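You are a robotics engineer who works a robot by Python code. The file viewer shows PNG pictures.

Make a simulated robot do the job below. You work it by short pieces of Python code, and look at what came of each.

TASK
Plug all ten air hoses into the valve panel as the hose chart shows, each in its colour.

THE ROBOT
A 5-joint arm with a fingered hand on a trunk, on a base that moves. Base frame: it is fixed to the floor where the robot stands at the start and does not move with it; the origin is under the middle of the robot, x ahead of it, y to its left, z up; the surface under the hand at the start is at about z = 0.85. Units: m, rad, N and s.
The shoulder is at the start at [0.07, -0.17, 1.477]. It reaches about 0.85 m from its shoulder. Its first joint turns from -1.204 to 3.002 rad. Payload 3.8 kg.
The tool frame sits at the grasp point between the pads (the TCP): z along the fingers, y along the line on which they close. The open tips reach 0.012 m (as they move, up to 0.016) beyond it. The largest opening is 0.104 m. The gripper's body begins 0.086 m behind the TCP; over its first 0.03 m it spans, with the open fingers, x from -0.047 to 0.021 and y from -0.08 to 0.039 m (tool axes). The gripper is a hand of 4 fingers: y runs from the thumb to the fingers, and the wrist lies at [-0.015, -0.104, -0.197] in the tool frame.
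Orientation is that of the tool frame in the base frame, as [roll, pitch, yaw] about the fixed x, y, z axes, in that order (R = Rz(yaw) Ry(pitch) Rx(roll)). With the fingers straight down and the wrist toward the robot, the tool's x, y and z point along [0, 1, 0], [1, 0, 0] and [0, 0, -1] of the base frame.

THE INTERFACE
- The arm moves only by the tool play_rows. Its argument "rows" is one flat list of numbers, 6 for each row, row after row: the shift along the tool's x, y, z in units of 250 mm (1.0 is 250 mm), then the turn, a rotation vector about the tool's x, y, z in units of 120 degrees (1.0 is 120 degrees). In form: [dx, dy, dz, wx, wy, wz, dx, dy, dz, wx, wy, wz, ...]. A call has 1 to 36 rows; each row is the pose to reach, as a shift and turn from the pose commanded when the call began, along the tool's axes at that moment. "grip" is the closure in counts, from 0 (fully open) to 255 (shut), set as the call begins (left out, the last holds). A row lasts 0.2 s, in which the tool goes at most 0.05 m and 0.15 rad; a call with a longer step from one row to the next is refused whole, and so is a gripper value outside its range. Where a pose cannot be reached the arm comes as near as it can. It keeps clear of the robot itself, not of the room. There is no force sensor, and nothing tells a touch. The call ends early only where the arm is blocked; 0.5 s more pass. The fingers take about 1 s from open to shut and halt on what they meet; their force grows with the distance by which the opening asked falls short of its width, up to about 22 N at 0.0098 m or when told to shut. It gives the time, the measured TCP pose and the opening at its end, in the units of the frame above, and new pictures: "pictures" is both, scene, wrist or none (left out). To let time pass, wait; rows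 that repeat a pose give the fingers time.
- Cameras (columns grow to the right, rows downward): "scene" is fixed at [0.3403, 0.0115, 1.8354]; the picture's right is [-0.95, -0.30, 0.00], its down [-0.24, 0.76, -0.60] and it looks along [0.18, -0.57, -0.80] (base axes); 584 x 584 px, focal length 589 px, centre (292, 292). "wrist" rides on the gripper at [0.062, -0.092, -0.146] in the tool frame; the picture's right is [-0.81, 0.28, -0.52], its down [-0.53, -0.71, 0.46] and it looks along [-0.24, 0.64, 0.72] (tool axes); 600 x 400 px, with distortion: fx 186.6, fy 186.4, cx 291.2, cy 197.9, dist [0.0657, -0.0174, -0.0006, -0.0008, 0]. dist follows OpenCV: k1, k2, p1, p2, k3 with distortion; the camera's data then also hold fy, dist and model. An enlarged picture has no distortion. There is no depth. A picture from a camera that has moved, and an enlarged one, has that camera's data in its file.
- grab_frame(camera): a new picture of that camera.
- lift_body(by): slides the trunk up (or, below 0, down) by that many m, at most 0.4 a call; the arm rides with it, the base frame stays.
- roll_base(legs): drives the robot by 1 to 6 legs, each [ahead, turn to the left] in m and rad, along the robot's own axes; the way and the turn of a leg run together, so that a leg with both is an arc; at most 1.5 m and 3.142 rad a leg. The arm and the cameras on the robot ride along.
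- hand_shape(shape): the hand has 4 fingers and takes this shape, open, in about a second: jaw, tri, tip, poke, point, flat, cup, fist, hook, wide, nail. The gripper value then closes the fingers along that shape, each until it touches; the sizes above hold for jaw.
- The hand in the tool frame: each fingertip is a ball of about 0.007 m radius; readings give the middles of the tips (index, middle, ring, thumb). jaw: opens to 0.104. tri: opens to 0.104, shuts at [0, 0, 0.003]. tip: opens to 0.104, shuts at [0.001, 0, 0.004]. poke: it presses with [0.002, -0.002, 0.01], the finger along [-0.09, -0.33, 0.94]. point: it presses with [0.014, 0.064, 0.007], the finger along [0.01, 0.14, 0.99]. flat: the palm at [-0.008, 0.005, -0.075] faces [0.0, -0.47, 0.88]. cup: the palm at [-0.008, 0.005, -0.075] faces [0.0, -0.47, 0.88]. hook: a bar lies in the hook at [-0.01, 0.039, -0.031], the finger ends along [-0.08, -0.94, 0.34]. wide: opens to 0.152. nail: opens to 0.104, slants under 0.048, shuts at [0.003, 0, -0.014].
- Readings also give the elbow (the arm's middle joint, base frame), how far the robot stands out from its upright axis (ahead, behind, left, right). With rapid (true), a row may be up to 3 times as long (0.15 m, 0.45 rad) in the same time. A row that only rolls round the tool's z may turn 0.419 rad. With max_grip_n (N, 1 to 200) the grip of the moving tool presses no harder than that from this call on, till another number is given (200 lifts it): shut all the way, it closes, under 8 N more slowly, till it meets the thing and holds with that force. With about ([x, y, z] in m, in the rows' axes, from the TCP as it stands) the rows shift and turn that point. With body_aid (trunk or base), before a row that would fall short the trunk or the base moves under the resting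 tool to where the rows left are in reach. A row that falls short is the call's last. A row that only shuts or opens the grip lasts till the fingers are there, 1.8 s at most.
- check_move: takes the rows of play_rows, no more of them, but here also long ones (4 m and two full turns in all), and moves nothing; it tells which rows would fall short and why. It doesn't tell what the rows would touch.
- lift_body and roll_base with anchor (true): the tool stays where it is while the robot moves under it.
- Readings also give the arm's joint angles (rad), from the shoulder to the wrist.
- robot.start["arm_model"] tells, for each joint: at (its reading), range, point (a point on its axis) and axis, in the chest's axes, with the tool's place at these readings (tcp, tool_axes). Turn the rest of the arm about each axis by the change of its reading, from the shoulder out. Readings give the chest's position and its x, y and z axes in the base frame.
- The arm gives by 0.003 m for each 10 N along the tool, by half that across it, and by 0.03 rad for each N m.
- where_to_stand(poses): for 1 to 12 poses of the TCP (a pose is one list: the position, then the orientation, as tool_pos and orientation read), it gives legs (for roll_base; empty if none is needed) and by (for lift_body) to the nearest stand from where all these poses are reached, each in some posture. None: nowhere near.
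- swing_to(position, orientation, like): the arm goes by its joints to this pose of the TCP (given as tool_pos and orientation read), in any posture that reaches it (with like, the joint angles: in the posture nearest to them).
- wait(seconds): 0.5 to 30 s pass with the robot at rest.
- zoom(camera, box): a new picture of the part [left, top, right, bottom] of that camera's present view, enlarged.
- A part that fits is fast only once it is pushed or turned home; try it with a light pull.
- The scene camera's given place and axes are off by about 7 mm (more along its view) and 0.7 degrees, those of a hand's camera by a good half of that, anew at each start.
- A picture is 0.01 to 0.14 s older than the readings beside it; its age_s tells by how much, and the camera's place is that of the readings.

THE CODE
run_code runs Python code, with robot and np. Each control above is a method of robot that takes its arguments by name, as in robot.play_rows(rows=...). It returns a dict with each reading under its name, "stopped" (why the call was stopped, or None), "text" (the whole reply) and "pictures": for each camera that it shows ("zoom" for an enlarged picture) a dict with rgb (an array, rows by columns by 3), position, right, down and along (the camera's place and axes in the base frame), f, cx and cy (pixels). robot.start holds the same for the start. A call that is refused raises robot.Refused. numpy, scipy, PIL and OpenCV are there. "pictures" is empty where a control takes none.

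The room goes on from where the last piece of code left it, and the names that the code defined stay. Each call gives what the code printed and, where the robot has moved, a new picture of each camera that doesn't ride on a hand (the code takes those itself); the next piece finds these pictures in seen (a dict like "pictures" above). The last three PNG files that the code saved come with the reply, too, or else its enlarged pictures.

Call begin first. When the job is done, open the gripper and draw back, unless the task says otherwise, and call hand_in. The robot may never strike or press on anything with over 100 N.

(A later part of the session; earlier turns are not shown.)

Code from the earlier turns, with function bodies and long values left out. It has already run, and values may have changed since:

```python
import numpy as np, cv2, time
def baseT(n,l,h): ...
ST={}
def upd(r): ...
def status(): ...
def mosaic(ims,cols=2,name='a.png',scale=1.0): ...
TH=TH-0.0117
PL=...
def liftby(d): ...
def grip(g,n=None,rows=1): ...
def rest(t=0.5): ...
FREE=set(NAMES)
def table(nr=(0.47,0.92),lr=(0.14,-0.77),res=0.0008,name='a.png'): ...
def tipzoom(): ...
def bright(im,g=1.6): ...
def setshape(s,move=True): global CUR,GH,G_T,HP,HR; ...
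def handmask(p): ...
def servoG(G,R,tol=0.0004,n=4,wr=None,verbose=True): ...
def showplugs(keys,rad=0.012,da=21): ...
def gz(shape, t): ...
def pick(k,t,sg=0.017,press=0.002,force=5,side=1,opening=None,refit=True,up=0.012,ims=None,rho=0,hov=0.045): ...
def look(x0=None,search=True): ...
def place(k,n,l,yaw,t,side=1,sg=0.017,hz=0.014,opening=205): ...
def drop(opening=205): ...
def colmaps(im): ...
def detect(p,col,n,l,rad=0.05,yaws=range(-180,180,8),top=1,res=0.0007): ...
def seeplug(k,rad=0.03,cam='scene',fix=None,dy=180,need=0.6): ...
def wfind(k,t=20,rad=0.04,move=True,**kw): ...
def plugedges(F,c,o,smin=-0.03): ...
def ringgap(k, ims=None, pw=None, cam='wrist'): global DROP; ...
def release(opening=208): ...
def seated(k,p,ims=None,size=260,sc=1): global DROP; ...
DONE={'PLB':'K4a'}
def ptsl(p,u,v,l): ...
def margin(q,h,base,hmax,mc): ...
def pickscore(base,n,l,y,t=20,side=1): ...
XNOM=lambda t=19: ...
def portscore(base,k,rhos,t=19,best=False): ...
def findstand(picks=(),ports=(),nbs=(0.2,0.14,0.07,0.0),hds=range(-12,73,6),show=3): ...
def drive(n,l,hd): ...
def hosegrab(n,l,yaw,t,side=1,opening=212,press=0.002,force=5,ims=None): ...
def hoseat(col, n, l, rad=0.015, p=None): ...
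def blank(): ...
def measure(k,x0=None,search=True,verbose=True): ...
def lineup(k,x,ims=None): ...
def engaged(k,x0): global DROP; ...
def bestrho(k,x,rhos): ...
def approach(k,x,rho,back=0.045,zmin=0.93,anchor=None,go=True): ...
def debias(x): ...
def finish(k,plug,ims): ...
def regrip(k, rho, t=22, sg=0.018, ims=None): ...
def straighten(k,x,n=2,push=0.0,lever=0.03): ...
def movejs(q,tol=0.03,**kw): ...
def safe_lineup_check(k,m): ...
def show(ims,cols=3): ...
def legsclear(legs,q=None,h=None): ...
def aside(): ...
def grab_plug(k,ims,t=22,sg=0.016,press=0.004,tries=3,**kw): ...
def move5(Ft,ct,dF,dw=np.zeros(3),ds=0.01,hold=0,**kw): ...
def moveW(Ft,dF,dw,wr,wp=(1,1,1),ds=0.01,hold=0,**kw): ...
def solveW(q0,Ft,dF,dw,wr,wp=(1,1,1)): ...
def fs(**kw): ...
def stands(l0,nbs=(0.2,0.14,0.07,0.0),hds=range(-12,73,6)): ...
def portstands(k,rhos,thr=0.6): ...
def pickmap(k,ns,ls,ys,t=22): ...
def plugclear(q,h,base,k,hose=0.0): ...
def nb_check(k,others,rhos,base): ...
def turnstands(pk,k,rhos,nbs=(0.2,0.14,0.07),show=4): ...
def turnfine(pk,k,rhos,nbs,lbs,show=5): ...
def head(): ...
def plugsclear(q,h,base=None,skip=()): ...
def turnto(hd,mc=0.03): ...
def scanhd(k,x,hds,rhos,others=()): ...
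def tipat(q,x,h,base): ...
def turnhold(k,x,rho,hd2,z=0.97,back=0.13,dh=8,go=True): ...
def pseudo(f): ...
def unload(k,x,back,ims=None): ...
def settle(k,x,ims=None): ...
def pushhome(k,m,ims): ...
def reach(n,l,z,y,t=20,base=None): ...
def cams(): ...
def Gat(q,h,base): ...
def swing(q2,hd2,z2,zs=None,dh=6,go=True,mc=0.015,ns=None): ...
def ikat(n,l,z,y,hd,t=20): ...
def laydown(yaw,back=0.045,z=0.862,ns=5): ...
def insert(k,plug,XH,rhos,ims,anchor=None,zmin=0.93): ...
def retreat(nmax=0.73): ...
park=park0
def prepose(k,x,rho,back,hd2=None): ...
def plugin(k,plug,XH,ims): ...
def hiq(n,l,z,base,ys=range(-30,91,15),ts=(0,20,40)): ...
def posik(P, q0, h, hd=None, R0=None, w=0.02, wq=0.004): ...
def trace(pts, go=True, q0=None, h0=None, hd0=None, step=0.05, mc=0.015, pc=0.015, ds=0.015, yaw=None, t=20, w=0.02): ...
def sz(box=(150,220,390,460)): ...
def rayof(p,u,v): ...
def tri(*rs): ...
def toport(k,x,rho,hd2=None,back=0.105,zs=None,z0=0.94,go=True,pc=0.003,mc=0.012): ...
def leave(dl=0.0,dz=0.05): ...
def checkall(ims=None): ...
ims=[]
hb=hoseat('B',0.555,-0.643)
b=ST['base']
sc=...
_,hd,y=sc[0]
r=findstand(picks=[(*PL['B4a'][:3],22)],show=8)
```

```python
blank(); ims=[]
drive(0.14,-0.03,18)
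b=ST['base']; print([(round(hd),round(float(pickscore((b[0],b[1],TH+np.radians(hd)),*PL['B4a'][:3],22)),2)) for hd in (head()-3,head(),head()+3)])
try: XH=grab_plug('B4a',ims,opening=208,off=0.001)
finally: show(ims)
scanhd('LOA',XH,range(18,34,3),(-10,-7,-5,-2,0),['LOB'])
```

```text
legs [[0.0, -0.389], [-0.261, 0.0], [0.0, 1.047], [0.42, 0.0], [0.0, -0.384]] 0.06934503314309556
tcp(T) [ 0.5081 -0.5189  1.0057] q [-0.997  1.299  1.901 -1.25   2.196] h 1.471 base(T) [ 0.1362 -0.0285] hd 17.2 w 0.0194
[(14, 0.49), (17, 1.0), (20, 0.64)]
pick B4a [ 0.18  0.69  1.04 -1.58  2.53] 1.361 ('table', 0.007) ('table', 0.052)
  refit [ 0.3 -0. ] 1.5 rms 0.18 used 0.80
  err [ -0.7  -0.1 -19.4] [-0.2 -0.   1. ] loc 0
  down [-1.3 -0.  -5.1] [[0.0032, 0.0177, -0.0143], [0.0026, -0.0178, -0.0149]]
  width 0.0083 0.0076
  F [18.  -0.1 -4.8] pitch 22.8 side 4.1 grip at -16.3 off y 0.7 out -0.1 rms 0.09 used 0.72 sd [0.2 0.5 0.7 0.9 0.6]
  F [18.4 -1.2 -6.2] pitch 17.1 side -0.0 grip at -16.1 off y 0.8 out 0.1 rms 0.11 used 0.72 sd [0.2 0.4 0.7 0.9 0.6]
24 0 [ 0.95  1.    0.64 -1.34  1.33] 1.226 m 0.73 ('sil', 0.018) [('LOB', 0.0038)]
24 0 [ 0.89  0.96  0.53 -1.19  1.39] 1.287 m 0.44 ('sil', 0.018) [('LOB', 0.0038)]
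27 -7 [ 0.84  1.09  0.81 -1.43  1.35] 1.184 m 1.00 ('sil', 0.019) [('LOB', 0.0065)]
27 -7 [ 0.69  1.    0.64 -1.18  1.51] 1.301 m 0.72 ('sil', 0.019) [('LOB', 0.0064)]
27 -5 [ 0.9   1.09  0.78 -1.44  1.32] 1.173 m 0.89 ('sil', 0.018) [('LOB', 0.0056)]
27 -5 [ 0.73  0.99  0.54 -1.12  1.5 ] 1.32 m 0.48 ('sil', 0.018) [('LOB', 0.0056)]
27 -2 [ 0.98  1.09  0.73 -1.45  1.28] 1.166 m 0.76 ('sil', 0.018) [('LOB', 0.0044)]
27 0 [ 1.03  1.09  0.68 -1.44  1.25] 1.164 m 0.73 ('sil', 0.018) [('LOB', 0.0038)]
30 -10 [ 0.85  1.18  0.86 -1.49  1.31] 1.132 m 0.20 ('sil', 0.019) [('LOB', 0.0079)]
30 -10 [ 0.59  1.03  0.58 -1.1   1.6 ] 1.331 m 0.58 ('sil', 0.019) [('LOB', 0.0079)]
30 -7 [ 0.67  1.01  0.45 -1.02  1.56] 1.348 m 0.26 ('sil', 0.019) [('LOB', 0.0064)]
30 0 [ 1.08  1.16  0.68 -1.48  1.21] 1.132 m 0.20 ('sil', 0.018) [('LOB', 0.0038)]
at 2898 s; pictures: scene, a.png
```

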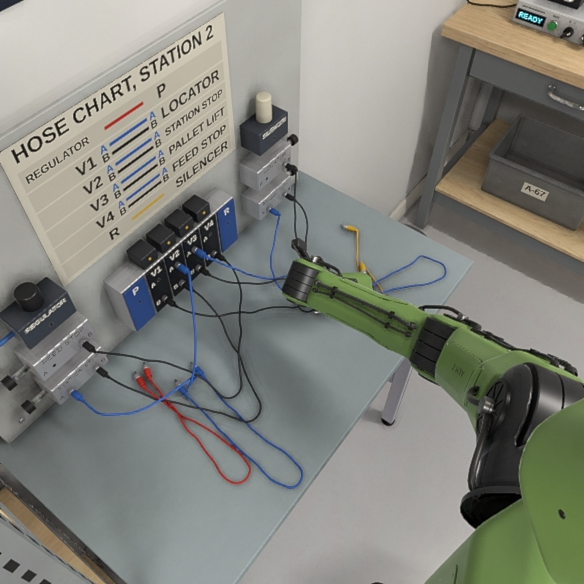

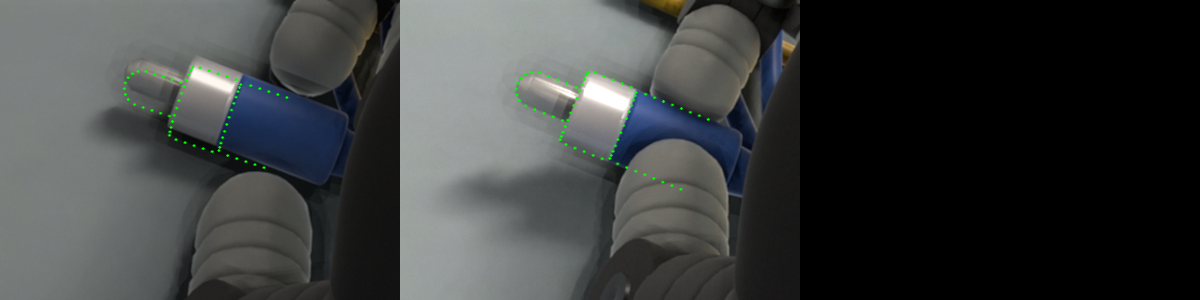

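```python
blank(); ims=[]
liftby(0.115); turnto(8,0.0) if False else None
c=legsclear([[0.06,0]]); print(c); assert c[0]>0.01
upd(robot.roll_base(legs=[[0.06,0]])); status()
XH,im=look(XH)
scanhd('LOA',XH,range(14,28,2),(-10,-7,-5,-2,0),['LOB']); mosaic([sz((240,180,470,410)),im])
```

```text
(0.024258866219177583, np.float64(0.1353076421769636), np.float64(0.19260367813295592))
tcp(T) [ 0.7045 -0.5029  0.9684] q [ 0.185  0.695  1.044 -1.595  2.529] h 1.481 base(T) [ 0.1913 -0.0114] hd 17.2 w 0.0038
  F [18.7 -0.9 -6. ] pitch 14.9 side 1.6 grip at -16.5 off y 0.7 out 0.8 rms 0.08 used 0.87 sd [0.2 0.4 0.5 0.7 0.5]
14 -2 [ 0.83  0.87  0.95 -1.49  1.29] 1.235 m 1.00 ('sil', 0.016) [('LOB', 0.0046)]
14 -2 [ 0.75  0.84  0.87 -1.36  1.36] 1.296 m 1.00 ('sil', 0.016) [('LOB', 0.0046)]
14 0 [ 0.93  0.88  0.94 -1.56  1.23] 1.196 m 1.00 ('sil', 0.016) [('LOB', 0.0039)]
14 0 [ 0.75  0.8   0.72 -1.21  1.39] 1.349 m 0.93 ('sil', 0.016) [('LOB', 0.0039)]
16 -5 [ 0.81  0.93  1.02 -1.54  1.29] 1.202 m 1.00 ('sil', 0.016) [('LOB', 0.0059)]
16 -5 [ 0.66  0.87  0.9  -1.33  1.42] 1.307 m 1.00 ('sil', 0.016) [('LOB', 0.0058)]
16 -2 [ 0.93  0.94  0.99 -1.6   1.21] 1.167 m 0.78 ('sil', 0.016) [('LOB', 0.0046)]
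16 -2 [ 0.68  0.83  0.72 -1.17  1.44] 1.365 m 0.91 ('sil', 0.016) [('LOB', 0.0046)]
16 0 [ 0.99  0.94  0.95 -1.62  1.18] 1.154 m 0.56 ('sil', 0.016) [('LOB', 0.0039)]
16 0 [ 0.72  0.8   0.59 -1.08  1.43] 1.389 m 0.59 ('sil', 0.016) [('LOB', 0.0039)]
18 -10 [ 0.67  0.98  1.08 -1.51  1.37] 1.221 m 1.00 ('sil', 0.017) [('LOB', 0.0083)]
18 -10 [ 0.63  0.96  1.06 -1.46  1.41] 1.247 m 1.00 ('sil', 0.017) [('LOB', 0.0083)]
18 -7 [ 0.84  1.    1.06 -1.6   1.26] 1.162 m 0.71 ('sil', 0.016) [('LOB', 0.0068)]
18 -7 [ 0.58  0.89  0.88 -1.27  1.49] 1.333 m 1.00 ('sil', 0.016) [('LOB', 0.0068)]
18 -5 [ 0.9   1.    1.04 -1.63  1.22] 1.147 m 0.45 ('sil', 0.016) [('LOB', 0.0059)]
18 -5 [ 0.6   0.86  0.77 -1.18  1.49] 1.365 m 1.00 ('sil', 0.016) [('LOB', 0.0058)]
18 -2 [ 0.99  1.    0.99 -1.65  1.17] 1.132 m 0.21 ('sil', 0.016) [('LOB', 0.0046)]
18 -2 [ 0.66  0.83  0.59 -1.06  1.48] 1.399 m 0.61 ('sil', 0.016) [('LOB', 0.0046)]
18 0 [ 0.73  0.82  0.46 -0.98  1.45] 1.413 m 0.28 ('sil', 0.016) [('LOB', 0.0039)]
20 -10 [ 0.82  1.06  1.11 -1.63  1.25] 1.137 m 0.29 ('sil', 0.017) [('LOB', 0.0083)]
20 -10 [ 0.5   0.93  0.92 -1.27  1.54] 1.335 m 1.00 ('sil', 0.017) [('LOB', 0.0083)]
20 -7 [ 0.53  0.89  0.77 -1.15  1.55] 1.376 m 1.00 ('sil', 0.016) [('LOB', 0.0068)]
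20 -5 [ 0.58  0.87  0.66 -1.07  1.53] 1.397 m 0.77 ('sil', 0.016) [('LOB', 0.0058)]
20 -2 [ 0.66  0.84  0.48 -0.96  1.5 ] 1.42 m 0.31 ('sil', 0.016) [('LOB', 0.0046)]
22 -10 [ 0.45  0.93  0.81 -1.17  1.6 ] 1.374 m 1.00 ('sil', 0.017) [('LOB', 0.0083)]
22 -7 [ 0.51  0.89  0.66 -1.06  1.59] 1.404 m 0.78 ('sil', 0.016) [('LOB', 0.0068)]
22 -5 [ 0.57  0.87  0.55 -0.98  1.56] 1.42 m 0.49 ('sil', 0.016) [('LOB', 0.0058)]
24 -10 [ 0.43  0.93  0.71 -1.08  1.65] 1.401 m 0.91 ('sil', 0.017) [('LOB', 0.0083)]
24 -7 [ 0.5   0.9   0.56 -0.97  1.61] 1.425 m 0.51 ('sil', 0.016) [('LOB', 0.0068)]
24 -5 [ 0.57  0.89  0.44 -0.9   1.58] 1.436 m 0.22 ('sil', 0.016) [('LOB', 0.0058)]
26 -10 [ 0.41  0.93  0.61 -0.99  1.68] 1.422 m 0.66 ('sil', 0.017) [('LOB', 0.0083)]
26 -7 [ 0.51  0.91  0.45 -0.89  1.63] 1.44 m 0.24 ('sil', 0.016) [('LOB', 0.0068)]
at 2902 s; pictures: scene, a.png
```

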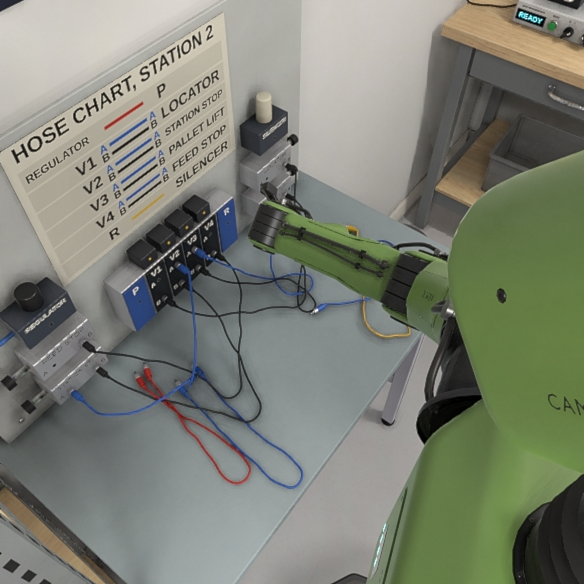

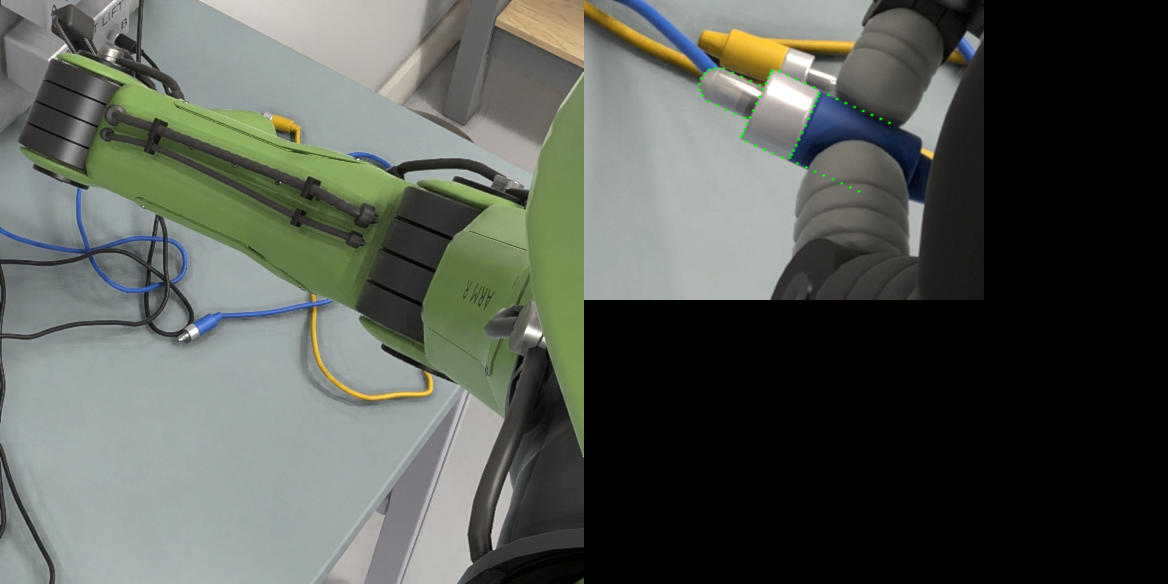

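```python
blank(); ims=[]
toport('LOA',XH,-7,hd2=18,z0=0.97,zs=1.02,pc=0.0)
XH,im=look(XH); mosaic([sz((220,130,440,350)),cams()[1],im]); print(ST['w'])
```

```text
toport LOA h 1.333 back 0.105 [ 0.26  0.98  1.21 -1.39  1.68]
  hd 17 h 1.462 clear 0.113 plugs 0.119 LOB G [ 0.71 -0.5   0.98] .. [ 0.72 -0.54  1.02]
  hd 18 h 1.399 clear 0.112 plugs 0.089 LOB G [ 0.73 -0.54  1.02] .. [ 0.74 -0.56  1.02]
  hd 18 h 1.333 clear 0.098 plugs 0.062 LOB G [ 0.75 -0.56  1.02] .. [ 0.76 -0.56  1.01]
tcp(T) [ 0.7638 -0.5622  1.0024] q [-0.098  1.101  1.499 -1.513  1.937] h 1.334 base(T) [ 0.1928 -0.0109] hd 18.0 w 0.0038
  F [17.8 -1.3 -4.8] pitch 17.6 side -1.4 grip at -15.9 off y 1.1 out 1.5 rms 0.13 used 0.87 sd [0.2 0.4 0.6 0.7 0.5]
0.0037
at 2916 s; pictures: scene, a.png
```

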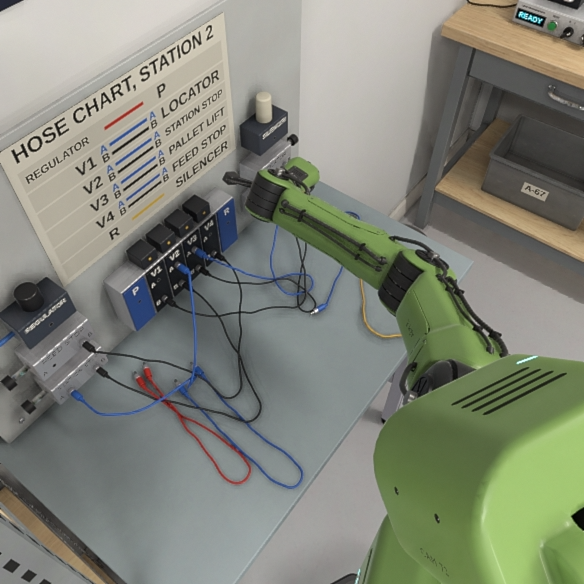

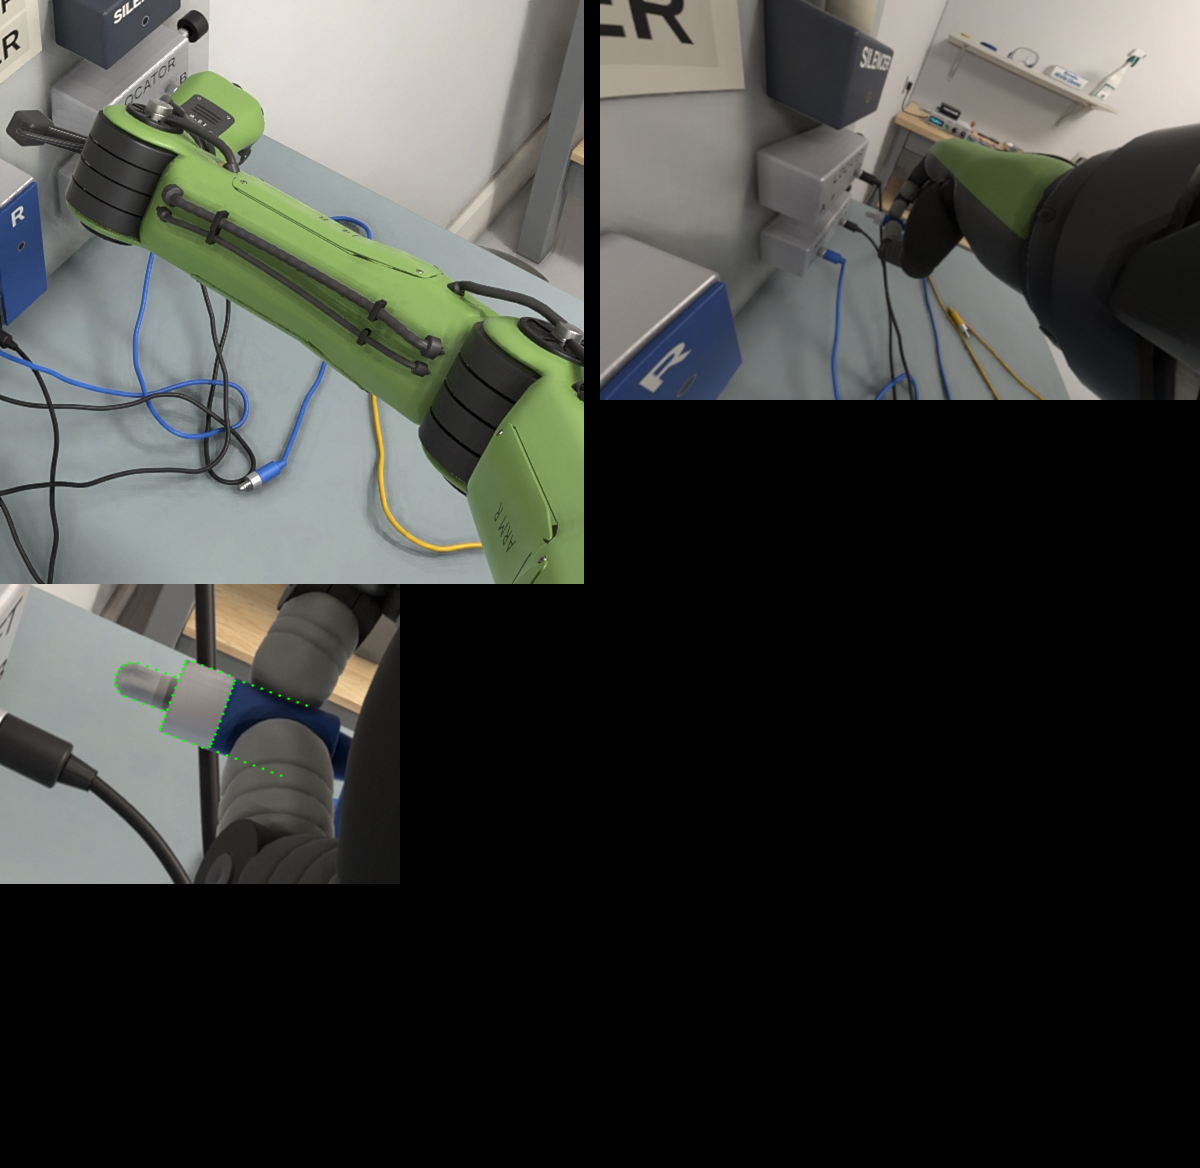

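```python
blank(); ims=[]
try: plugin('LOA','B4a',XH,ims)
finally: show(ims)
```

```text
tip [-34.4   2.5   0.4] yaw 2.3 pit -3.7 | t 18.1 s -1.6 at -15.9 y 1.4 out 1.6 rms 0.12 u 0.84 w 3.7 | loc 13
 tip [-15.7   1.2   0.6] yaw 3.0 pit 0.5 | t 16.7 s -4.4 at -16.2 y 1.3 out 1.4 rms 0.13 u 0.85 w 3.5 | loc 12
 tip [-9.6 -1.  -0.9] yaw -2.9 pit -0.5 | t 17.6 s -1.1 at -15.9 y 1.5 out 2.1 rms 0.11 u 0.88 w 3.6 | loc 7
 tip [-4.6 -1.   0.1] yaw -1.4 pit -0.1 | t 17.6 s -1.1 at -15.9 y 1.2 out 1.9 rms 0.14 u 0.79 w 3.6 | loc 5
 clearance when home ('sil', 0.014)
 F [-5.4  1.2 -0.3] yaw 1.3 pit 5.3 G [-20.9   1.7  -0.9] | t 12.2 at -15.5 out 1.0 rms 0.15 u 0.80 w 3.6 | loc 0
 F [-2.8  0.7  0.6] yaw 3.9 pit -0.1 G [-15.6   0.7   2.2] | t 16.9 at -12.8 out 1.7 rms 0.13 u 0.61 w 4.7 | loc 0
 F [-1.5 -1.6 -1.3] yaw -1.8 pit -6.1 G [-13.3  -0.    2.8] | t 23.5 at -12.2 out 2.9 rms 0.20 u 0.56 w 4.4 | loc 0
 F [1.  2.9 5.3] yaw 15.6 pit 17.7 G [-12.4  -0.5   2.7] | t -2.1 at -14.0 out 1.7 rms 0.18 u 0.56 w 4.3 | loc 0
   (np.float64(-0.3), 23.3, array([1.6, 0.7]))
 cmd 23.0 slip 0.0
   unload (np.float64(-0.89), 23.9, array([ 1.8, -0.4]))
   unload (np.float64(-0.61), 24.6, array([2.1, 0.4]))
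   unload (np.float64(-0.5), 21.4, array([ 1.5, -0.3]))
   unload (np.float64(0.03), 24.6, array([ 0.2, -0.9]))
   unloaded (np.float64(-1.2), 18.5, array([-0.7,  0.6]))
LOA seated: gap 0.03 off [ 0.2 -0.1] ang [-2.   0.6] rms 0.05 used 0.89 loc 10
at 2939 s; pictures: scene, a.png
```

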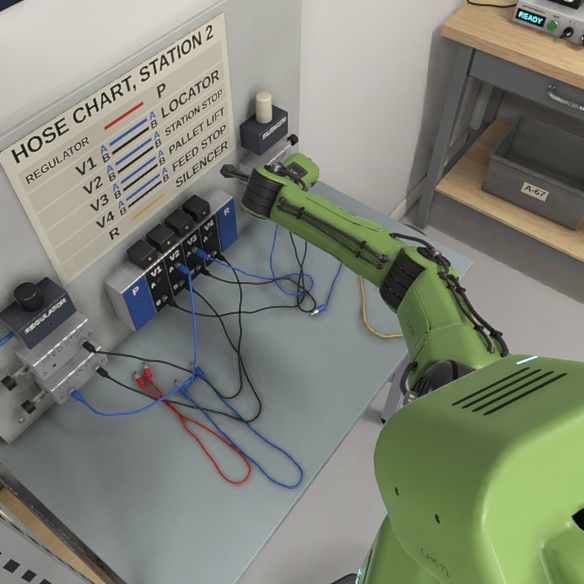

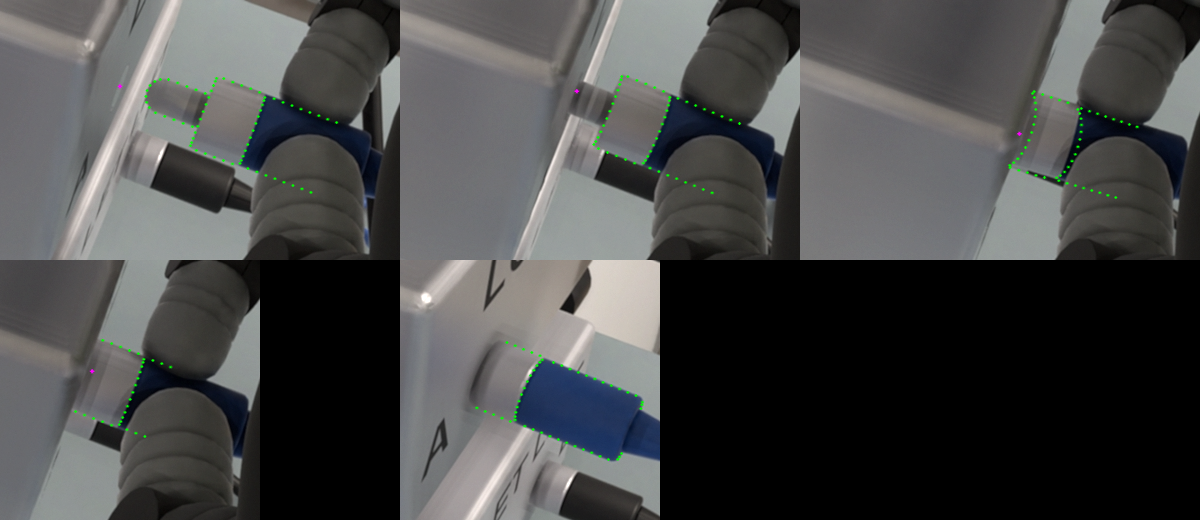

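```python
blank()
leave(); turnto(-12); PL['B4b']=(0.67,-0.455,85); seeplug('B4b',0.04); table()
```

```text
to [ 0.73 -0.55  1.08  1.38 18.  ] q [-0.05  1.09  1.55 -1.79  1.93] err 0.000 clear 0.051 cylR plugs 0.028 LOA yaw -4 tilt 28
tcp(T) [ 0.2751 -0.6224  1.0043] q [-1.005  1.306  1.899 -1.246  2.206] h 1.470 base(T) [ 0.1938 -0.0107] hd -12.2 w 0.0194
B4b scene (0.6701,-0.4563,73.2) det 2.08 rms 0.15 used 0.86
at 2952 s; pictures: scene, a.png
```

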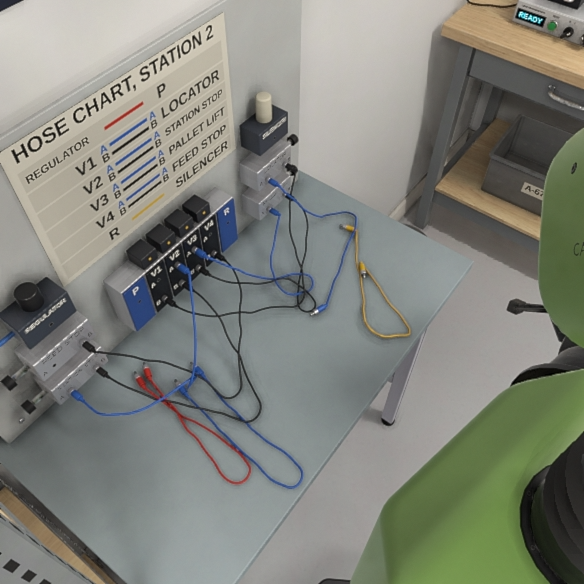

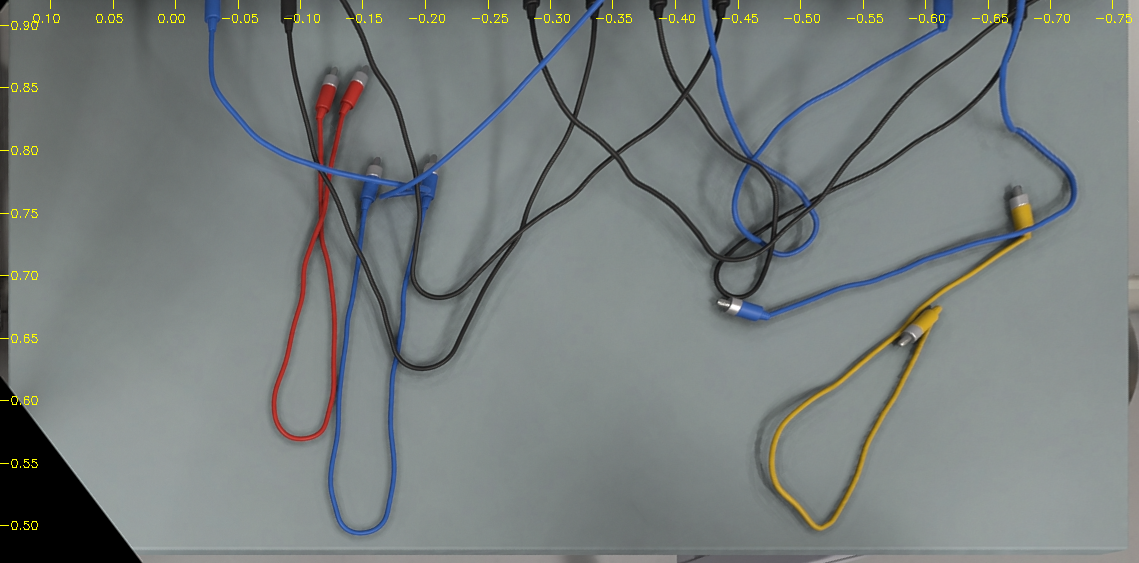

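```python
blank()
hb=hoseat('B',0.68,-0.508); print(hb)
for nb,lb in ((0.14,0.09),(0.2,0.13),(0.2,0.17),(0.14,0.03),(0.17,0.06)):
    print((nb,lb))
    for nm,f in (('grab',lambda B:pickscore(B,hb[0],hb[1],95,26)),('pick',lambda B:pickscore(B,0.63,-0.385,70,22)),('port',lambda B:portscore(B,'V1A',(-10,-7,-5)))):
        print('   ',nm,[(hd,round(s,2)) for hd in range(-12,60,6) for s in [float(f(baseT(nb,lb,np.radians(hd))))] if s>0.3])
```

```text
(np.float64(0.6800996685656702), np.float64(-0.5079609624810987), -68.61104622431185)
(0.14, 0.09)
    grab []
    pick [(0, 0.96), (6, 1.0), (18, 1.0), (24, 1.0), (30, 0.82), (36, 0.42)]
    port [(30, 0.8), (36, 1.0), (42, 0.42)]
(0.2, 0.13)
    grab []
    pick [(-6, 0.98), (6, 1.0), (12, 1.0), (18, 1.0), (24, 0.9), (30, 0.53), (54, 0.72)]
    port [(24, 1.0), (30, 1.0)]
(0.2, 0.17)
    grab []
    pick [(-6, 0.73), (0, 1.0), (6, 1.0), (12, 1.0), (18, 1.0), (24, 0.95), (30, 0.34), (48, 0.31)]
    port [(24, 1.0), (30, 0.82)]
(0.14, 0.03)
    grab []
    pick [(0, 0.95), (6, 1.0), (18, 1.0), (24, 1.0), (30, 0.32)]
    port [(36, 0.94), (42, 1.0)]
(0.17, 0.06)
    grab []
    pick [(-6, 0.55), (0, 1.0), (12, 1.0), (18, 1.0), (24, 0.74), (54, 0.37)]
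    port [(30, 0.54), (36, 0.94)]
at 2952 s; pictures: a.png
```

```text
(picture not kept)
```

```python
blank(); ims=[]
b=ST['base']; print([(hd,y,round(s,2)) for hd in range(-6,60,6) for y in (100,110) for s in [float(pickscore((b[0],b[1],TH+np.radians(hd)),hb[0],hb[1],y,28))] if s>0.3])
drive(0.135,-0.15,40); y=108; print(pickscore(ST['base'],hb[0],hb[1],y,28))
hosegrab(hb[0],hb[1],y,28,opening=214,ims=ims); grip(255,10); h0=ST['cp'][2]
trace([(0.66,-0.50,0.91,h0+0.045,None)],mc=0.002,step=0.025,ds=0.012)
ims.append(bright(tipzoom()['rgb'][:300,50:450],1.3))
trace([(0.64,-0.39,0.91,h0+0.03,None)],mc=0.002,step=0.03,ds=0.012,yaw=80,t=22,w=0.03)
ims.append(bright(tipzoom()['rgb'][:300,50:450],1.3)); show(ims)
```

```text
[(12, 100, 0.91), (18, 100, 1.0), (24, 100, 0.96), (24, 110, 0.75), (30, 100, 0.54), (30, 110, 0.34)]
legs [[0.0, 0.562], [-0.407, 0.0], [0.0, -0.349], [0.324, 0.0], [0.0, 0.698]] 0.07405481099892039
tcp(T) [ 0.6562 -0.4853  1.0045] q [-1.002  1.302  1.895 -1.244  2.201] h 1.471 base(T) [ 0.1342 -0.1564] hd 37.8 w 0.0194
1.0
hose width 0.0002
  to [ 0.66 -0.5   0.91  1.36 37.73] q [-0.89  1.22  0.91  0.91  1.79] err 0.000 clear 0.021 table plugs 0.085 PLA yaw 110 tilt 31
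  to [ 0.64 -0.39  0.91  1.35 37.73] q [-1.    1.37  1.26  0.73  2.25] err 0.003 clear 0.039 table plugs 0.101 PLA yaw 88 tilt 49
at 2991 s; pictures: scene, a.png
```

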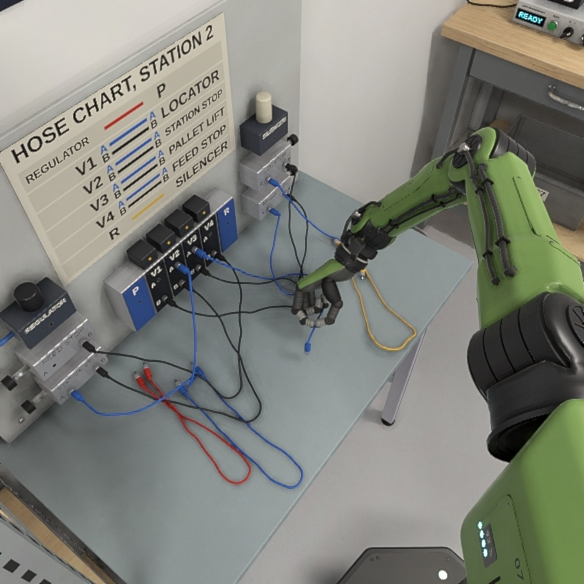

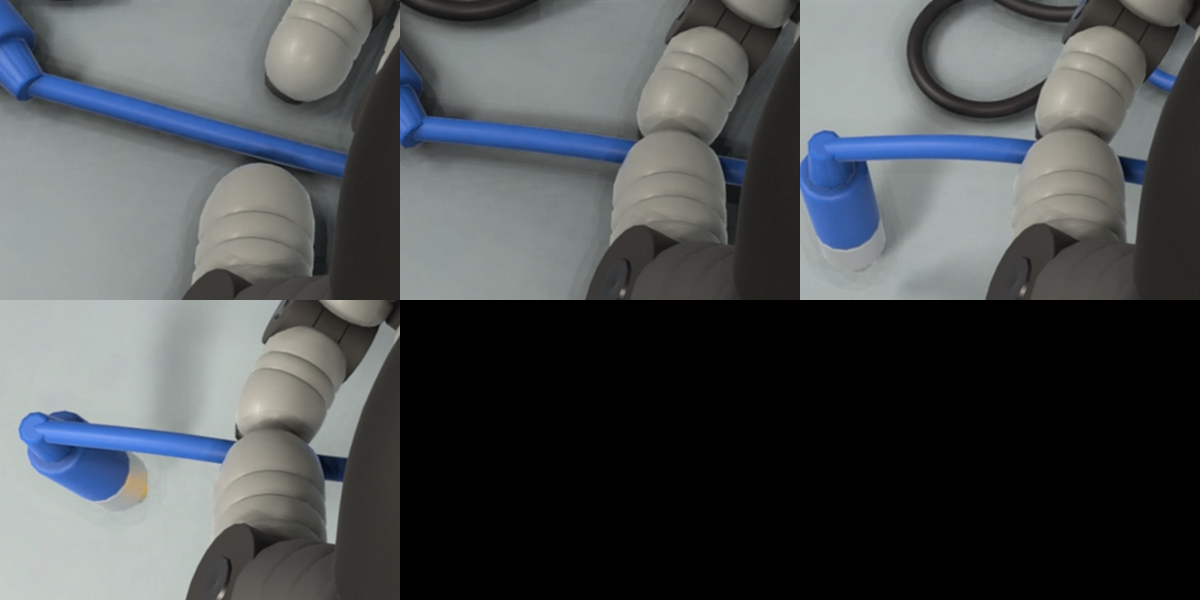

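```python
blank(); ims=[]
h1=ST['cp'][2]
trace([(0.615,-0.43,0.873,h1-0.025,None)],mc=0.003,step=0.012,ds=0.01)
ims.append(bright(tipzoom()['rgb'][:300,50:450],1.3))
grip(212,200); rest(); liftby(0.05); rest(); park(); turnto(3)
PL['B4b']=(0.63,-0.38,70); seeplug('B4b',0.06); show(ims); table(name='b.png')
```

```text
to [ 0.62 -0.43  0.87  1.32 37.73] q [-1.03  1.3   1.17  0.84  2.18] err 0.000 clear 0.004 table plugs 0.121 V4B yaw 88 tilt 50
tcp(T) [ 0.38   -0.721   1.0038] q [-1.004  1.302  1.895 -1.248  2.211] h 1.470 base(T) [ 0.1343 -0.1543] hd 3.6 w 0.0179
B4b scene (0.6020,-0.3833,48.1) det 2.09 rms 0.13 used 0.93
at 3012 s; pictures: scene, a.png, b.png
```

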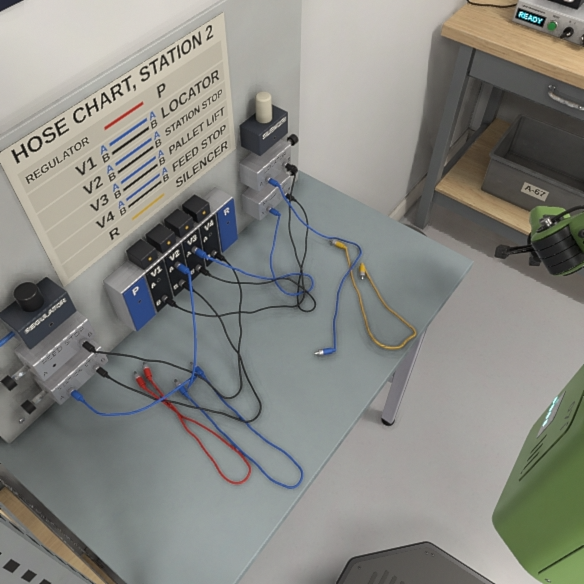

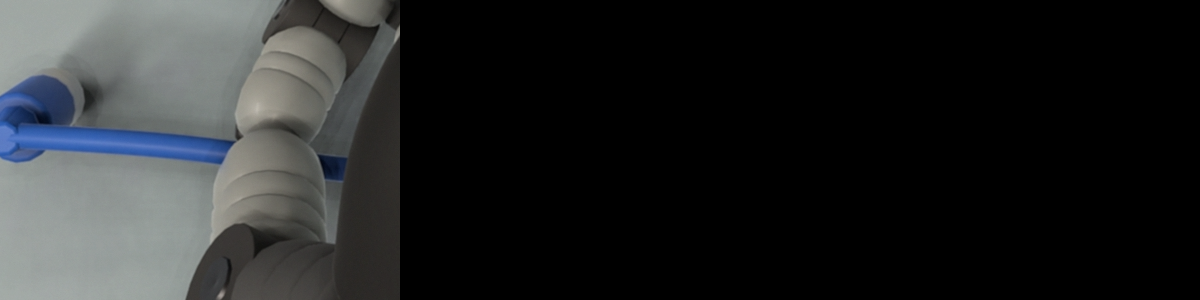

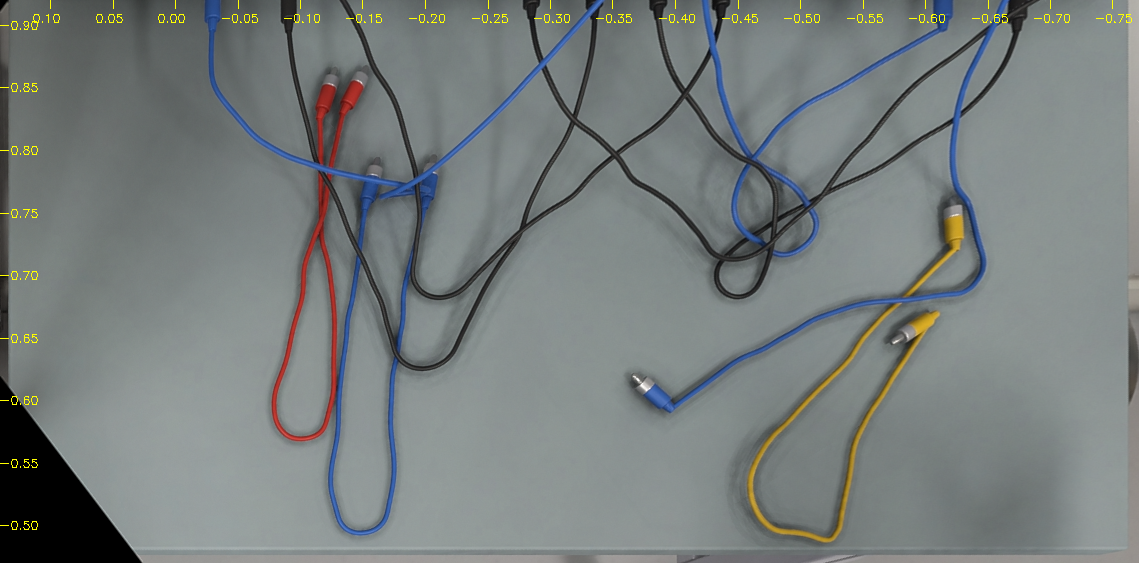

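```python
blank(); ims=[]
r=findstand(picks=[(*PL['B4b'][:3],22)],ports=[('V1A',(-10,-7,-5))],show=5)
drive(*r[1][1:]); b=ST['base']; print([(round(hd),round(float(pickscore((b[0],b[1],TH+np.radians(hd)),*PL['B4b'][:3],22)),2)) for hd in (head()-3,head(),head()+3)])
try: XH=grab_plug('B4b',ims,opening=204)
finally: show(ims)
scanhd('V1A',XH,[head()-3,head(),head()+3,head()+6],(-10,-7,-5),['V2A','FDB'])
```

```text
current -1.00 of 14 [(0.93, 0.2, 0.213, 18), (0.93, 0.2, 0.253, 18), (0.65, 0.2, 0.293, 18), (0.5, 0.2, 0.213, 24), (0.39, 0.14, 0.173, 30)]
legs [[0.0, -0.761], [-0.373, 0.0], [0.0, 1.047], [0.374, 0.0], [0.0, -0.035]] 0.1503698356200903
tcp(T) [ 0.5804 -0.2903  1.0044] q [-1.005  1.304  1.897 -1.248  2.213] h 1.470 base(T) [0.21   0.2026] hd 17.0 w 0.0179
[(14, 1.0), (17, 0.88), (20, 0.6)]
pick B4b [-0.68  1.03  0.9   0.23  2.01] 1.386 ('table', 0.007) ('table', 0.052)
  refit [-0.6 -0.2] 0.6 rms 0.10 used 0.86
  err [ -0.3  -0.9 -20.3] [0.  0.1 0.7] loc 2
  err [ -0.1   0.2 -20.1] [-0.   0.1  0.7] loc 2
  down [-1.6 -1.1 -3.1] [[0.0031, 0.0177, -0.0143], [0.0034, -0.0186, -0.0157]]
  width 0.0103 0.0076
  F [18.3 -2.6 -6.4] pitch 23.6 side -1.7 grip at -15.9 off y -0.1 out -1.9 rms 0.07 used 0.85 sd [0.2 0.4 0.7 0.8 0.6]
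  F [17.6 -3.5 -6.1] pitch 24.0 side -3.6 grip at -15.4 off y -0.5 out -1.4 rms 0.07 used 0.85 sd [0.2 0.4 0.6 0.8 0.6]
17.05429827527282 -7 [ 0.41  0.88  1.46 -1.66  1.77] 1.253 m 0.80 ('reg', 0.022) [('V2A', -0.0038), ('FDB', 0.0882)]
17.05429827527282 -5 [ 0.36  0.84  1.39 -1.56  1.82] 1.303 m 1.00 ('reg', 0.028) [('V2A', -0.0049), ('FDB', 0.0929)]
20.05429827527282 -10 [ 0.27  0.93  1.44 -1.59  1.89] 1.29 m 1.00 ('reg', 0.015) [('V2A', -0.002), ('FDB', 0.0812)]
20.05429827527282 -7 [ 0.25  0.88  1.34 -1.48  1.93] 1.339 m 1.00 ('reg', 0.022) [('V2A', -0.0038), ('FDB', 0.0882)]
20.05429827527282 -5 [ 0.25  0.84  1.27 -1.4   1.94] 1.369 m 1.00 ('reg', 0.028) [('V2A', -0.005), ('FDB', 0.0929)]
23.05429827527282 -10 [ 0.15  0.92  1.33 -1.45  2.02] 1.352 m 1.00 ('reg', 0.015) [('V2A', -0.002), ('FDB', 0.0812)]
23.05429827527282 -7 [ 0.16  0.87  1.23 -1.35  2.03] 1.39 m 1.00 ('reg', 0.022) [('V2A', -0.0038), ('FDB', 0.0882)]
23.05429827527282 -5 [ 0.18  0.84  1.16 -1.28  2.03] 1.415 m 1.00 ('reg', 0.028) [('V2A', -0.005), ('FDB', 0.0929)]
at 3034 s; pictures: scene, a.png
```

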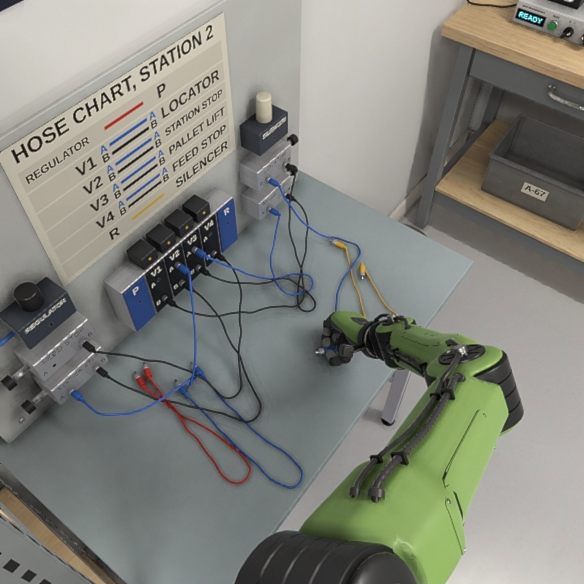

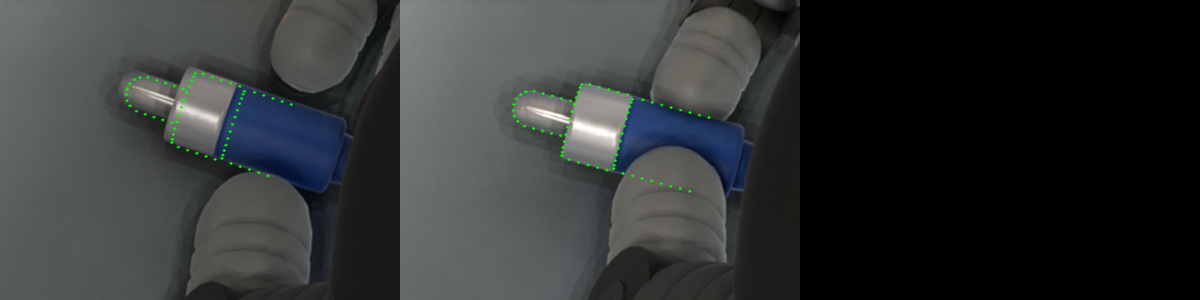

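```python
blank()
status()
print(DONE, FREE)
```

```text
tcp(T) [ 0.6031 -0.3819  0.8522] q [-0.688  1.031  0.902  0.237  2.023] h 1.392 base(T) [0.2102 0.2034] hd 17.1 w 0.0056
{'PLB': 'K4a', 'V3B': 'K4b', 'STB': 'K2a', 'V2B': 'K2b', 'V4B': 'K1b', 'FDB': 'K1a', 'STA': 'B1b', 'V3A': 'B3a', 'PLA': 'B3b', 'LOB': 'K3a', 'V1B': 'K3b', 'V2A': 'B1a', 'LOA': 'B4a'} {'V4A', 'P', 'R', 'REG', 'SIL', 'V1A', 'FDA'}
at 3034 s; pictures: a.png
```

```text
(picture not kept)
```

```python
blank()
trace([(0.61,-0.382,0.93,None,None),(0.65,-0.38,1.06,1.48,None)],mc=0.002,w=0.01,step=0.04)
status()
import inspect
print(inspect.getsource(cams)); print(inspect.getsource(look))
cams()
```

```text
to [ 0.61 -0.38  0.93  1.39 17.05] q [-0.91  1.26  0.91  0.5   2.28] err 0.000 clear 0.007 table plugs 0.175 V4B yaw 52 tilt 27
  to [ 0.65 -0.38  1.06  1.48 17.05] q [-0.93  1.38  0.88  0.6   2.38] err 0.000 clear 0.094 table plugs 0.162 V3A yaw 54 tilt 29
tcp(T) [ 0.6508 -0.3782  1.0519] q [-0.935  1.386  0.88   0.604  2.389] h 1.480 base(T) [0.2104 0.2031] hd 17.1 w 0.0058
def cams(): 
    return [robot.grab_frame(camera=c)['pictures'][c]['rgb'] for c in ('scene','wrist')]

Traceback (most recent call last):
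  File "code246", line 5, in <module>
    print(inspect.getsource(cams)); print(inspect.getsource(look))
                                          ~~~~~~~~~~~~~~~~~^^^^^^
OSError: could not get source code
at 3044 s; pictures: scene, a.png
```

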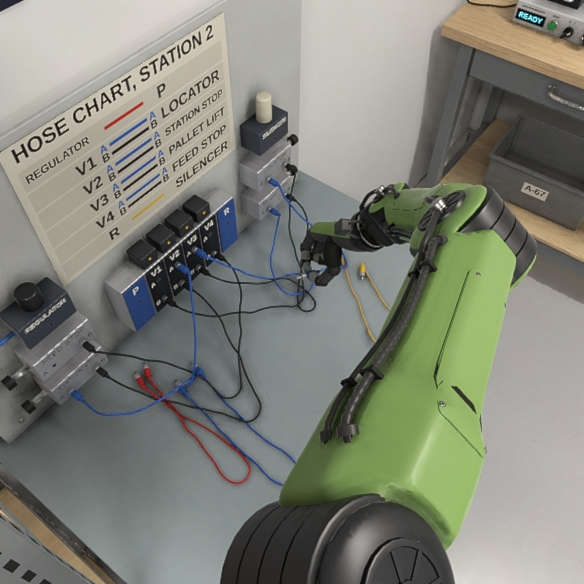

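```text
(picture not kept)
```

```python
blank()
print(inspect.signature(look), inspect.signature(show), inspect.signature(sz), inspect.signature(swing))
ims=cams()+[sz([220,160,400,340])]
show(ims)
print(XH)
toport('V1A',XH,-7,hd2=20,zs=1.03,pc=-0.004,go=False)
```

```text
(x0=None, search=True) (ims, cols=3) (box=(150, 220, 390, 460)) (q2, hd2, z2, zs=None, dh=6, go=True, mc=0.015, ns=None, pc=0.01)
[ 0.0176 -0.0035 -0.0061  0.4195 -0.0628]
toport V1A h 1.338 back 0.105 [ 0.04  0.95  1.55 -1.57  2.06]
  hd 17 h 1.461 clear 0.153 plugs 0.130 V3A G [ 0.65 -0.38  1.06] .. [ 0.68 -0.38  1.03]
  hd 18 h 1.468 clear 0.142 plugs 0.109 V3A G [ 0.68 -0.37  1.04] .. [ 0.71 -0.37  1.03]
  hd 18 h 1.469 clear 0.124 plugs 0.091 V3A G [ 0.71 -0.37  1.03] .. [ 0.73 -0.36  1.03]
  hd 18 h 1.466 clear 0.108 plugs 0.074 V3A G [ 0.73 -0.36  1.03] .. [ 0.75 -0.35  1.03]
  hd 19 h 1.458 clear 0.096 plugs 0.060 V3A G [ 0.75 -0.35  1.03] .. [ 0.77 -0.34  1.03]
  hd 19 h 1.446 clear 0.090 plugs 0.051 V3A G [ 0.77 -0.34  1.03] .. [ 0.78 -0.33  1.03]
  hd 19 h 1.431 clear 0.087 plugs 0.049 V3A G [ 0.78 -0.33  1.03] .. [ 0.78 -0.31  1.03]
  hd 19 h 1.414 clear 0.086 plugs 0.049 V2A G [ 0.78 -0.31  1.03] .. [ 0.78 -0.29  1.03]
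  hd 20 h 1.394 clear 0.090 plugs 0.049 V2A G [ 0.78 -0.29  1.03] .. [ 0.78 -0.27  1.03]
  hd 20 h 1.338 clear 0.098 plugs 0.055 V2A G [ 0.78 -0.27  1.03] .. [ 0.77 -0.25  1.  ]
at 3044 s; pictures: a.png
```

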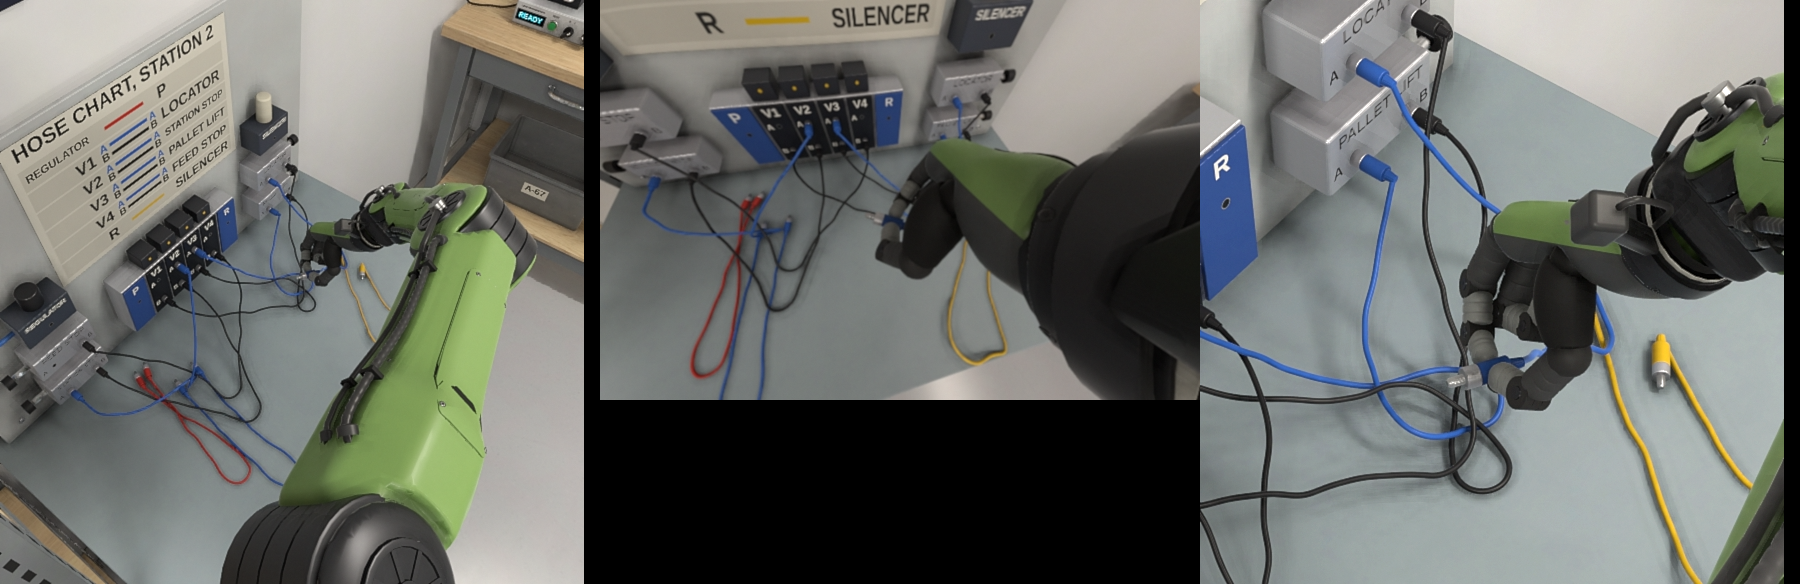

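```python
blank()
toport('V1A',XH,-7,hd2=20,zs=1.03,pc=-0.004)
status()
ims=cams()+[sz([110,200,330,400])]
show(ims)
```

```text
toport V1A h 1.338 back 0.105 [ 0.04  0.95  1.55 -1.57  2.06]
  hd 17 h 1.461 clear 0.153 plugs 0.130 V3A G [ 0.65 -0.38  1.06] .. [ 0.68 -0.38  1.03]
  hd 18 h 1.468 clear 0.142 plugs 0.109 V3A G [ 0.68 -0.37  1.04] .. [ 0.71 -0.37  1.03]
  hd 18 h 1.469 clear 0.124 plugs 0.091 V3A G [ 0.71 -0.37  1.03] .. [ 0.73 -0.36  1.03]
  hd 18 h 1.466 clear 0.108 plugs 0.074 V3A G [ 0.73 -0.36  1.03] .. [ 0.75 -0.35  1.03]
  hd 19 h 1.458 clear 0.096 plugs 0.060 V3A G [ 0.75 -0.35  1.03] .. [ 0.77 -0.34  1.03]
  hd 19 h 1.446 clear 0.090 plugs 0.051 V3A G [ 0.77 -0.34  1.03] .. [ 0.78 -0.33  1.03]
  hd 19 h 1.431 clear 0.087 plugs 0.049 V3A G [ 0.78 -0.33  1.03] .. [ 0.78 -0.31  1.03]
  hd 19 h 1.414 clear 0.086 plugs 0.049 V2A G [ 0.78 -0.31  1.03] .. [ 0.78 -0.29  1.03]
  hd 20 h 1.394 clear 0.090 plugs 0.049 V2A G [ 0.78 -0.29  1.03] .. [ 0.78 -0.27  1.03]
  hd 20 h 1.338 clear 0.098 plugs 0.055 V2A G [ 0.78 -0.27  1.03] .. [ 0.77 -0.25  1.  ]
tcp(T) [ 0.7643 -0.2564  0.9858] q [-0.232  1.058  1.775 -1.67   2.262] h 1.337 base(T) [0.2103 0.2045] hd 19.7 w 0.0051
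tcp(T) [ 0.825  -0.2557  0.9829] q [ 0.037  0.956  1.564 -1.576  2.063] h 1.332 base(T) [0.2106 0.2029] hd 19.7 w 0.0051
at 3070 s; pictures: scene, a.png
```

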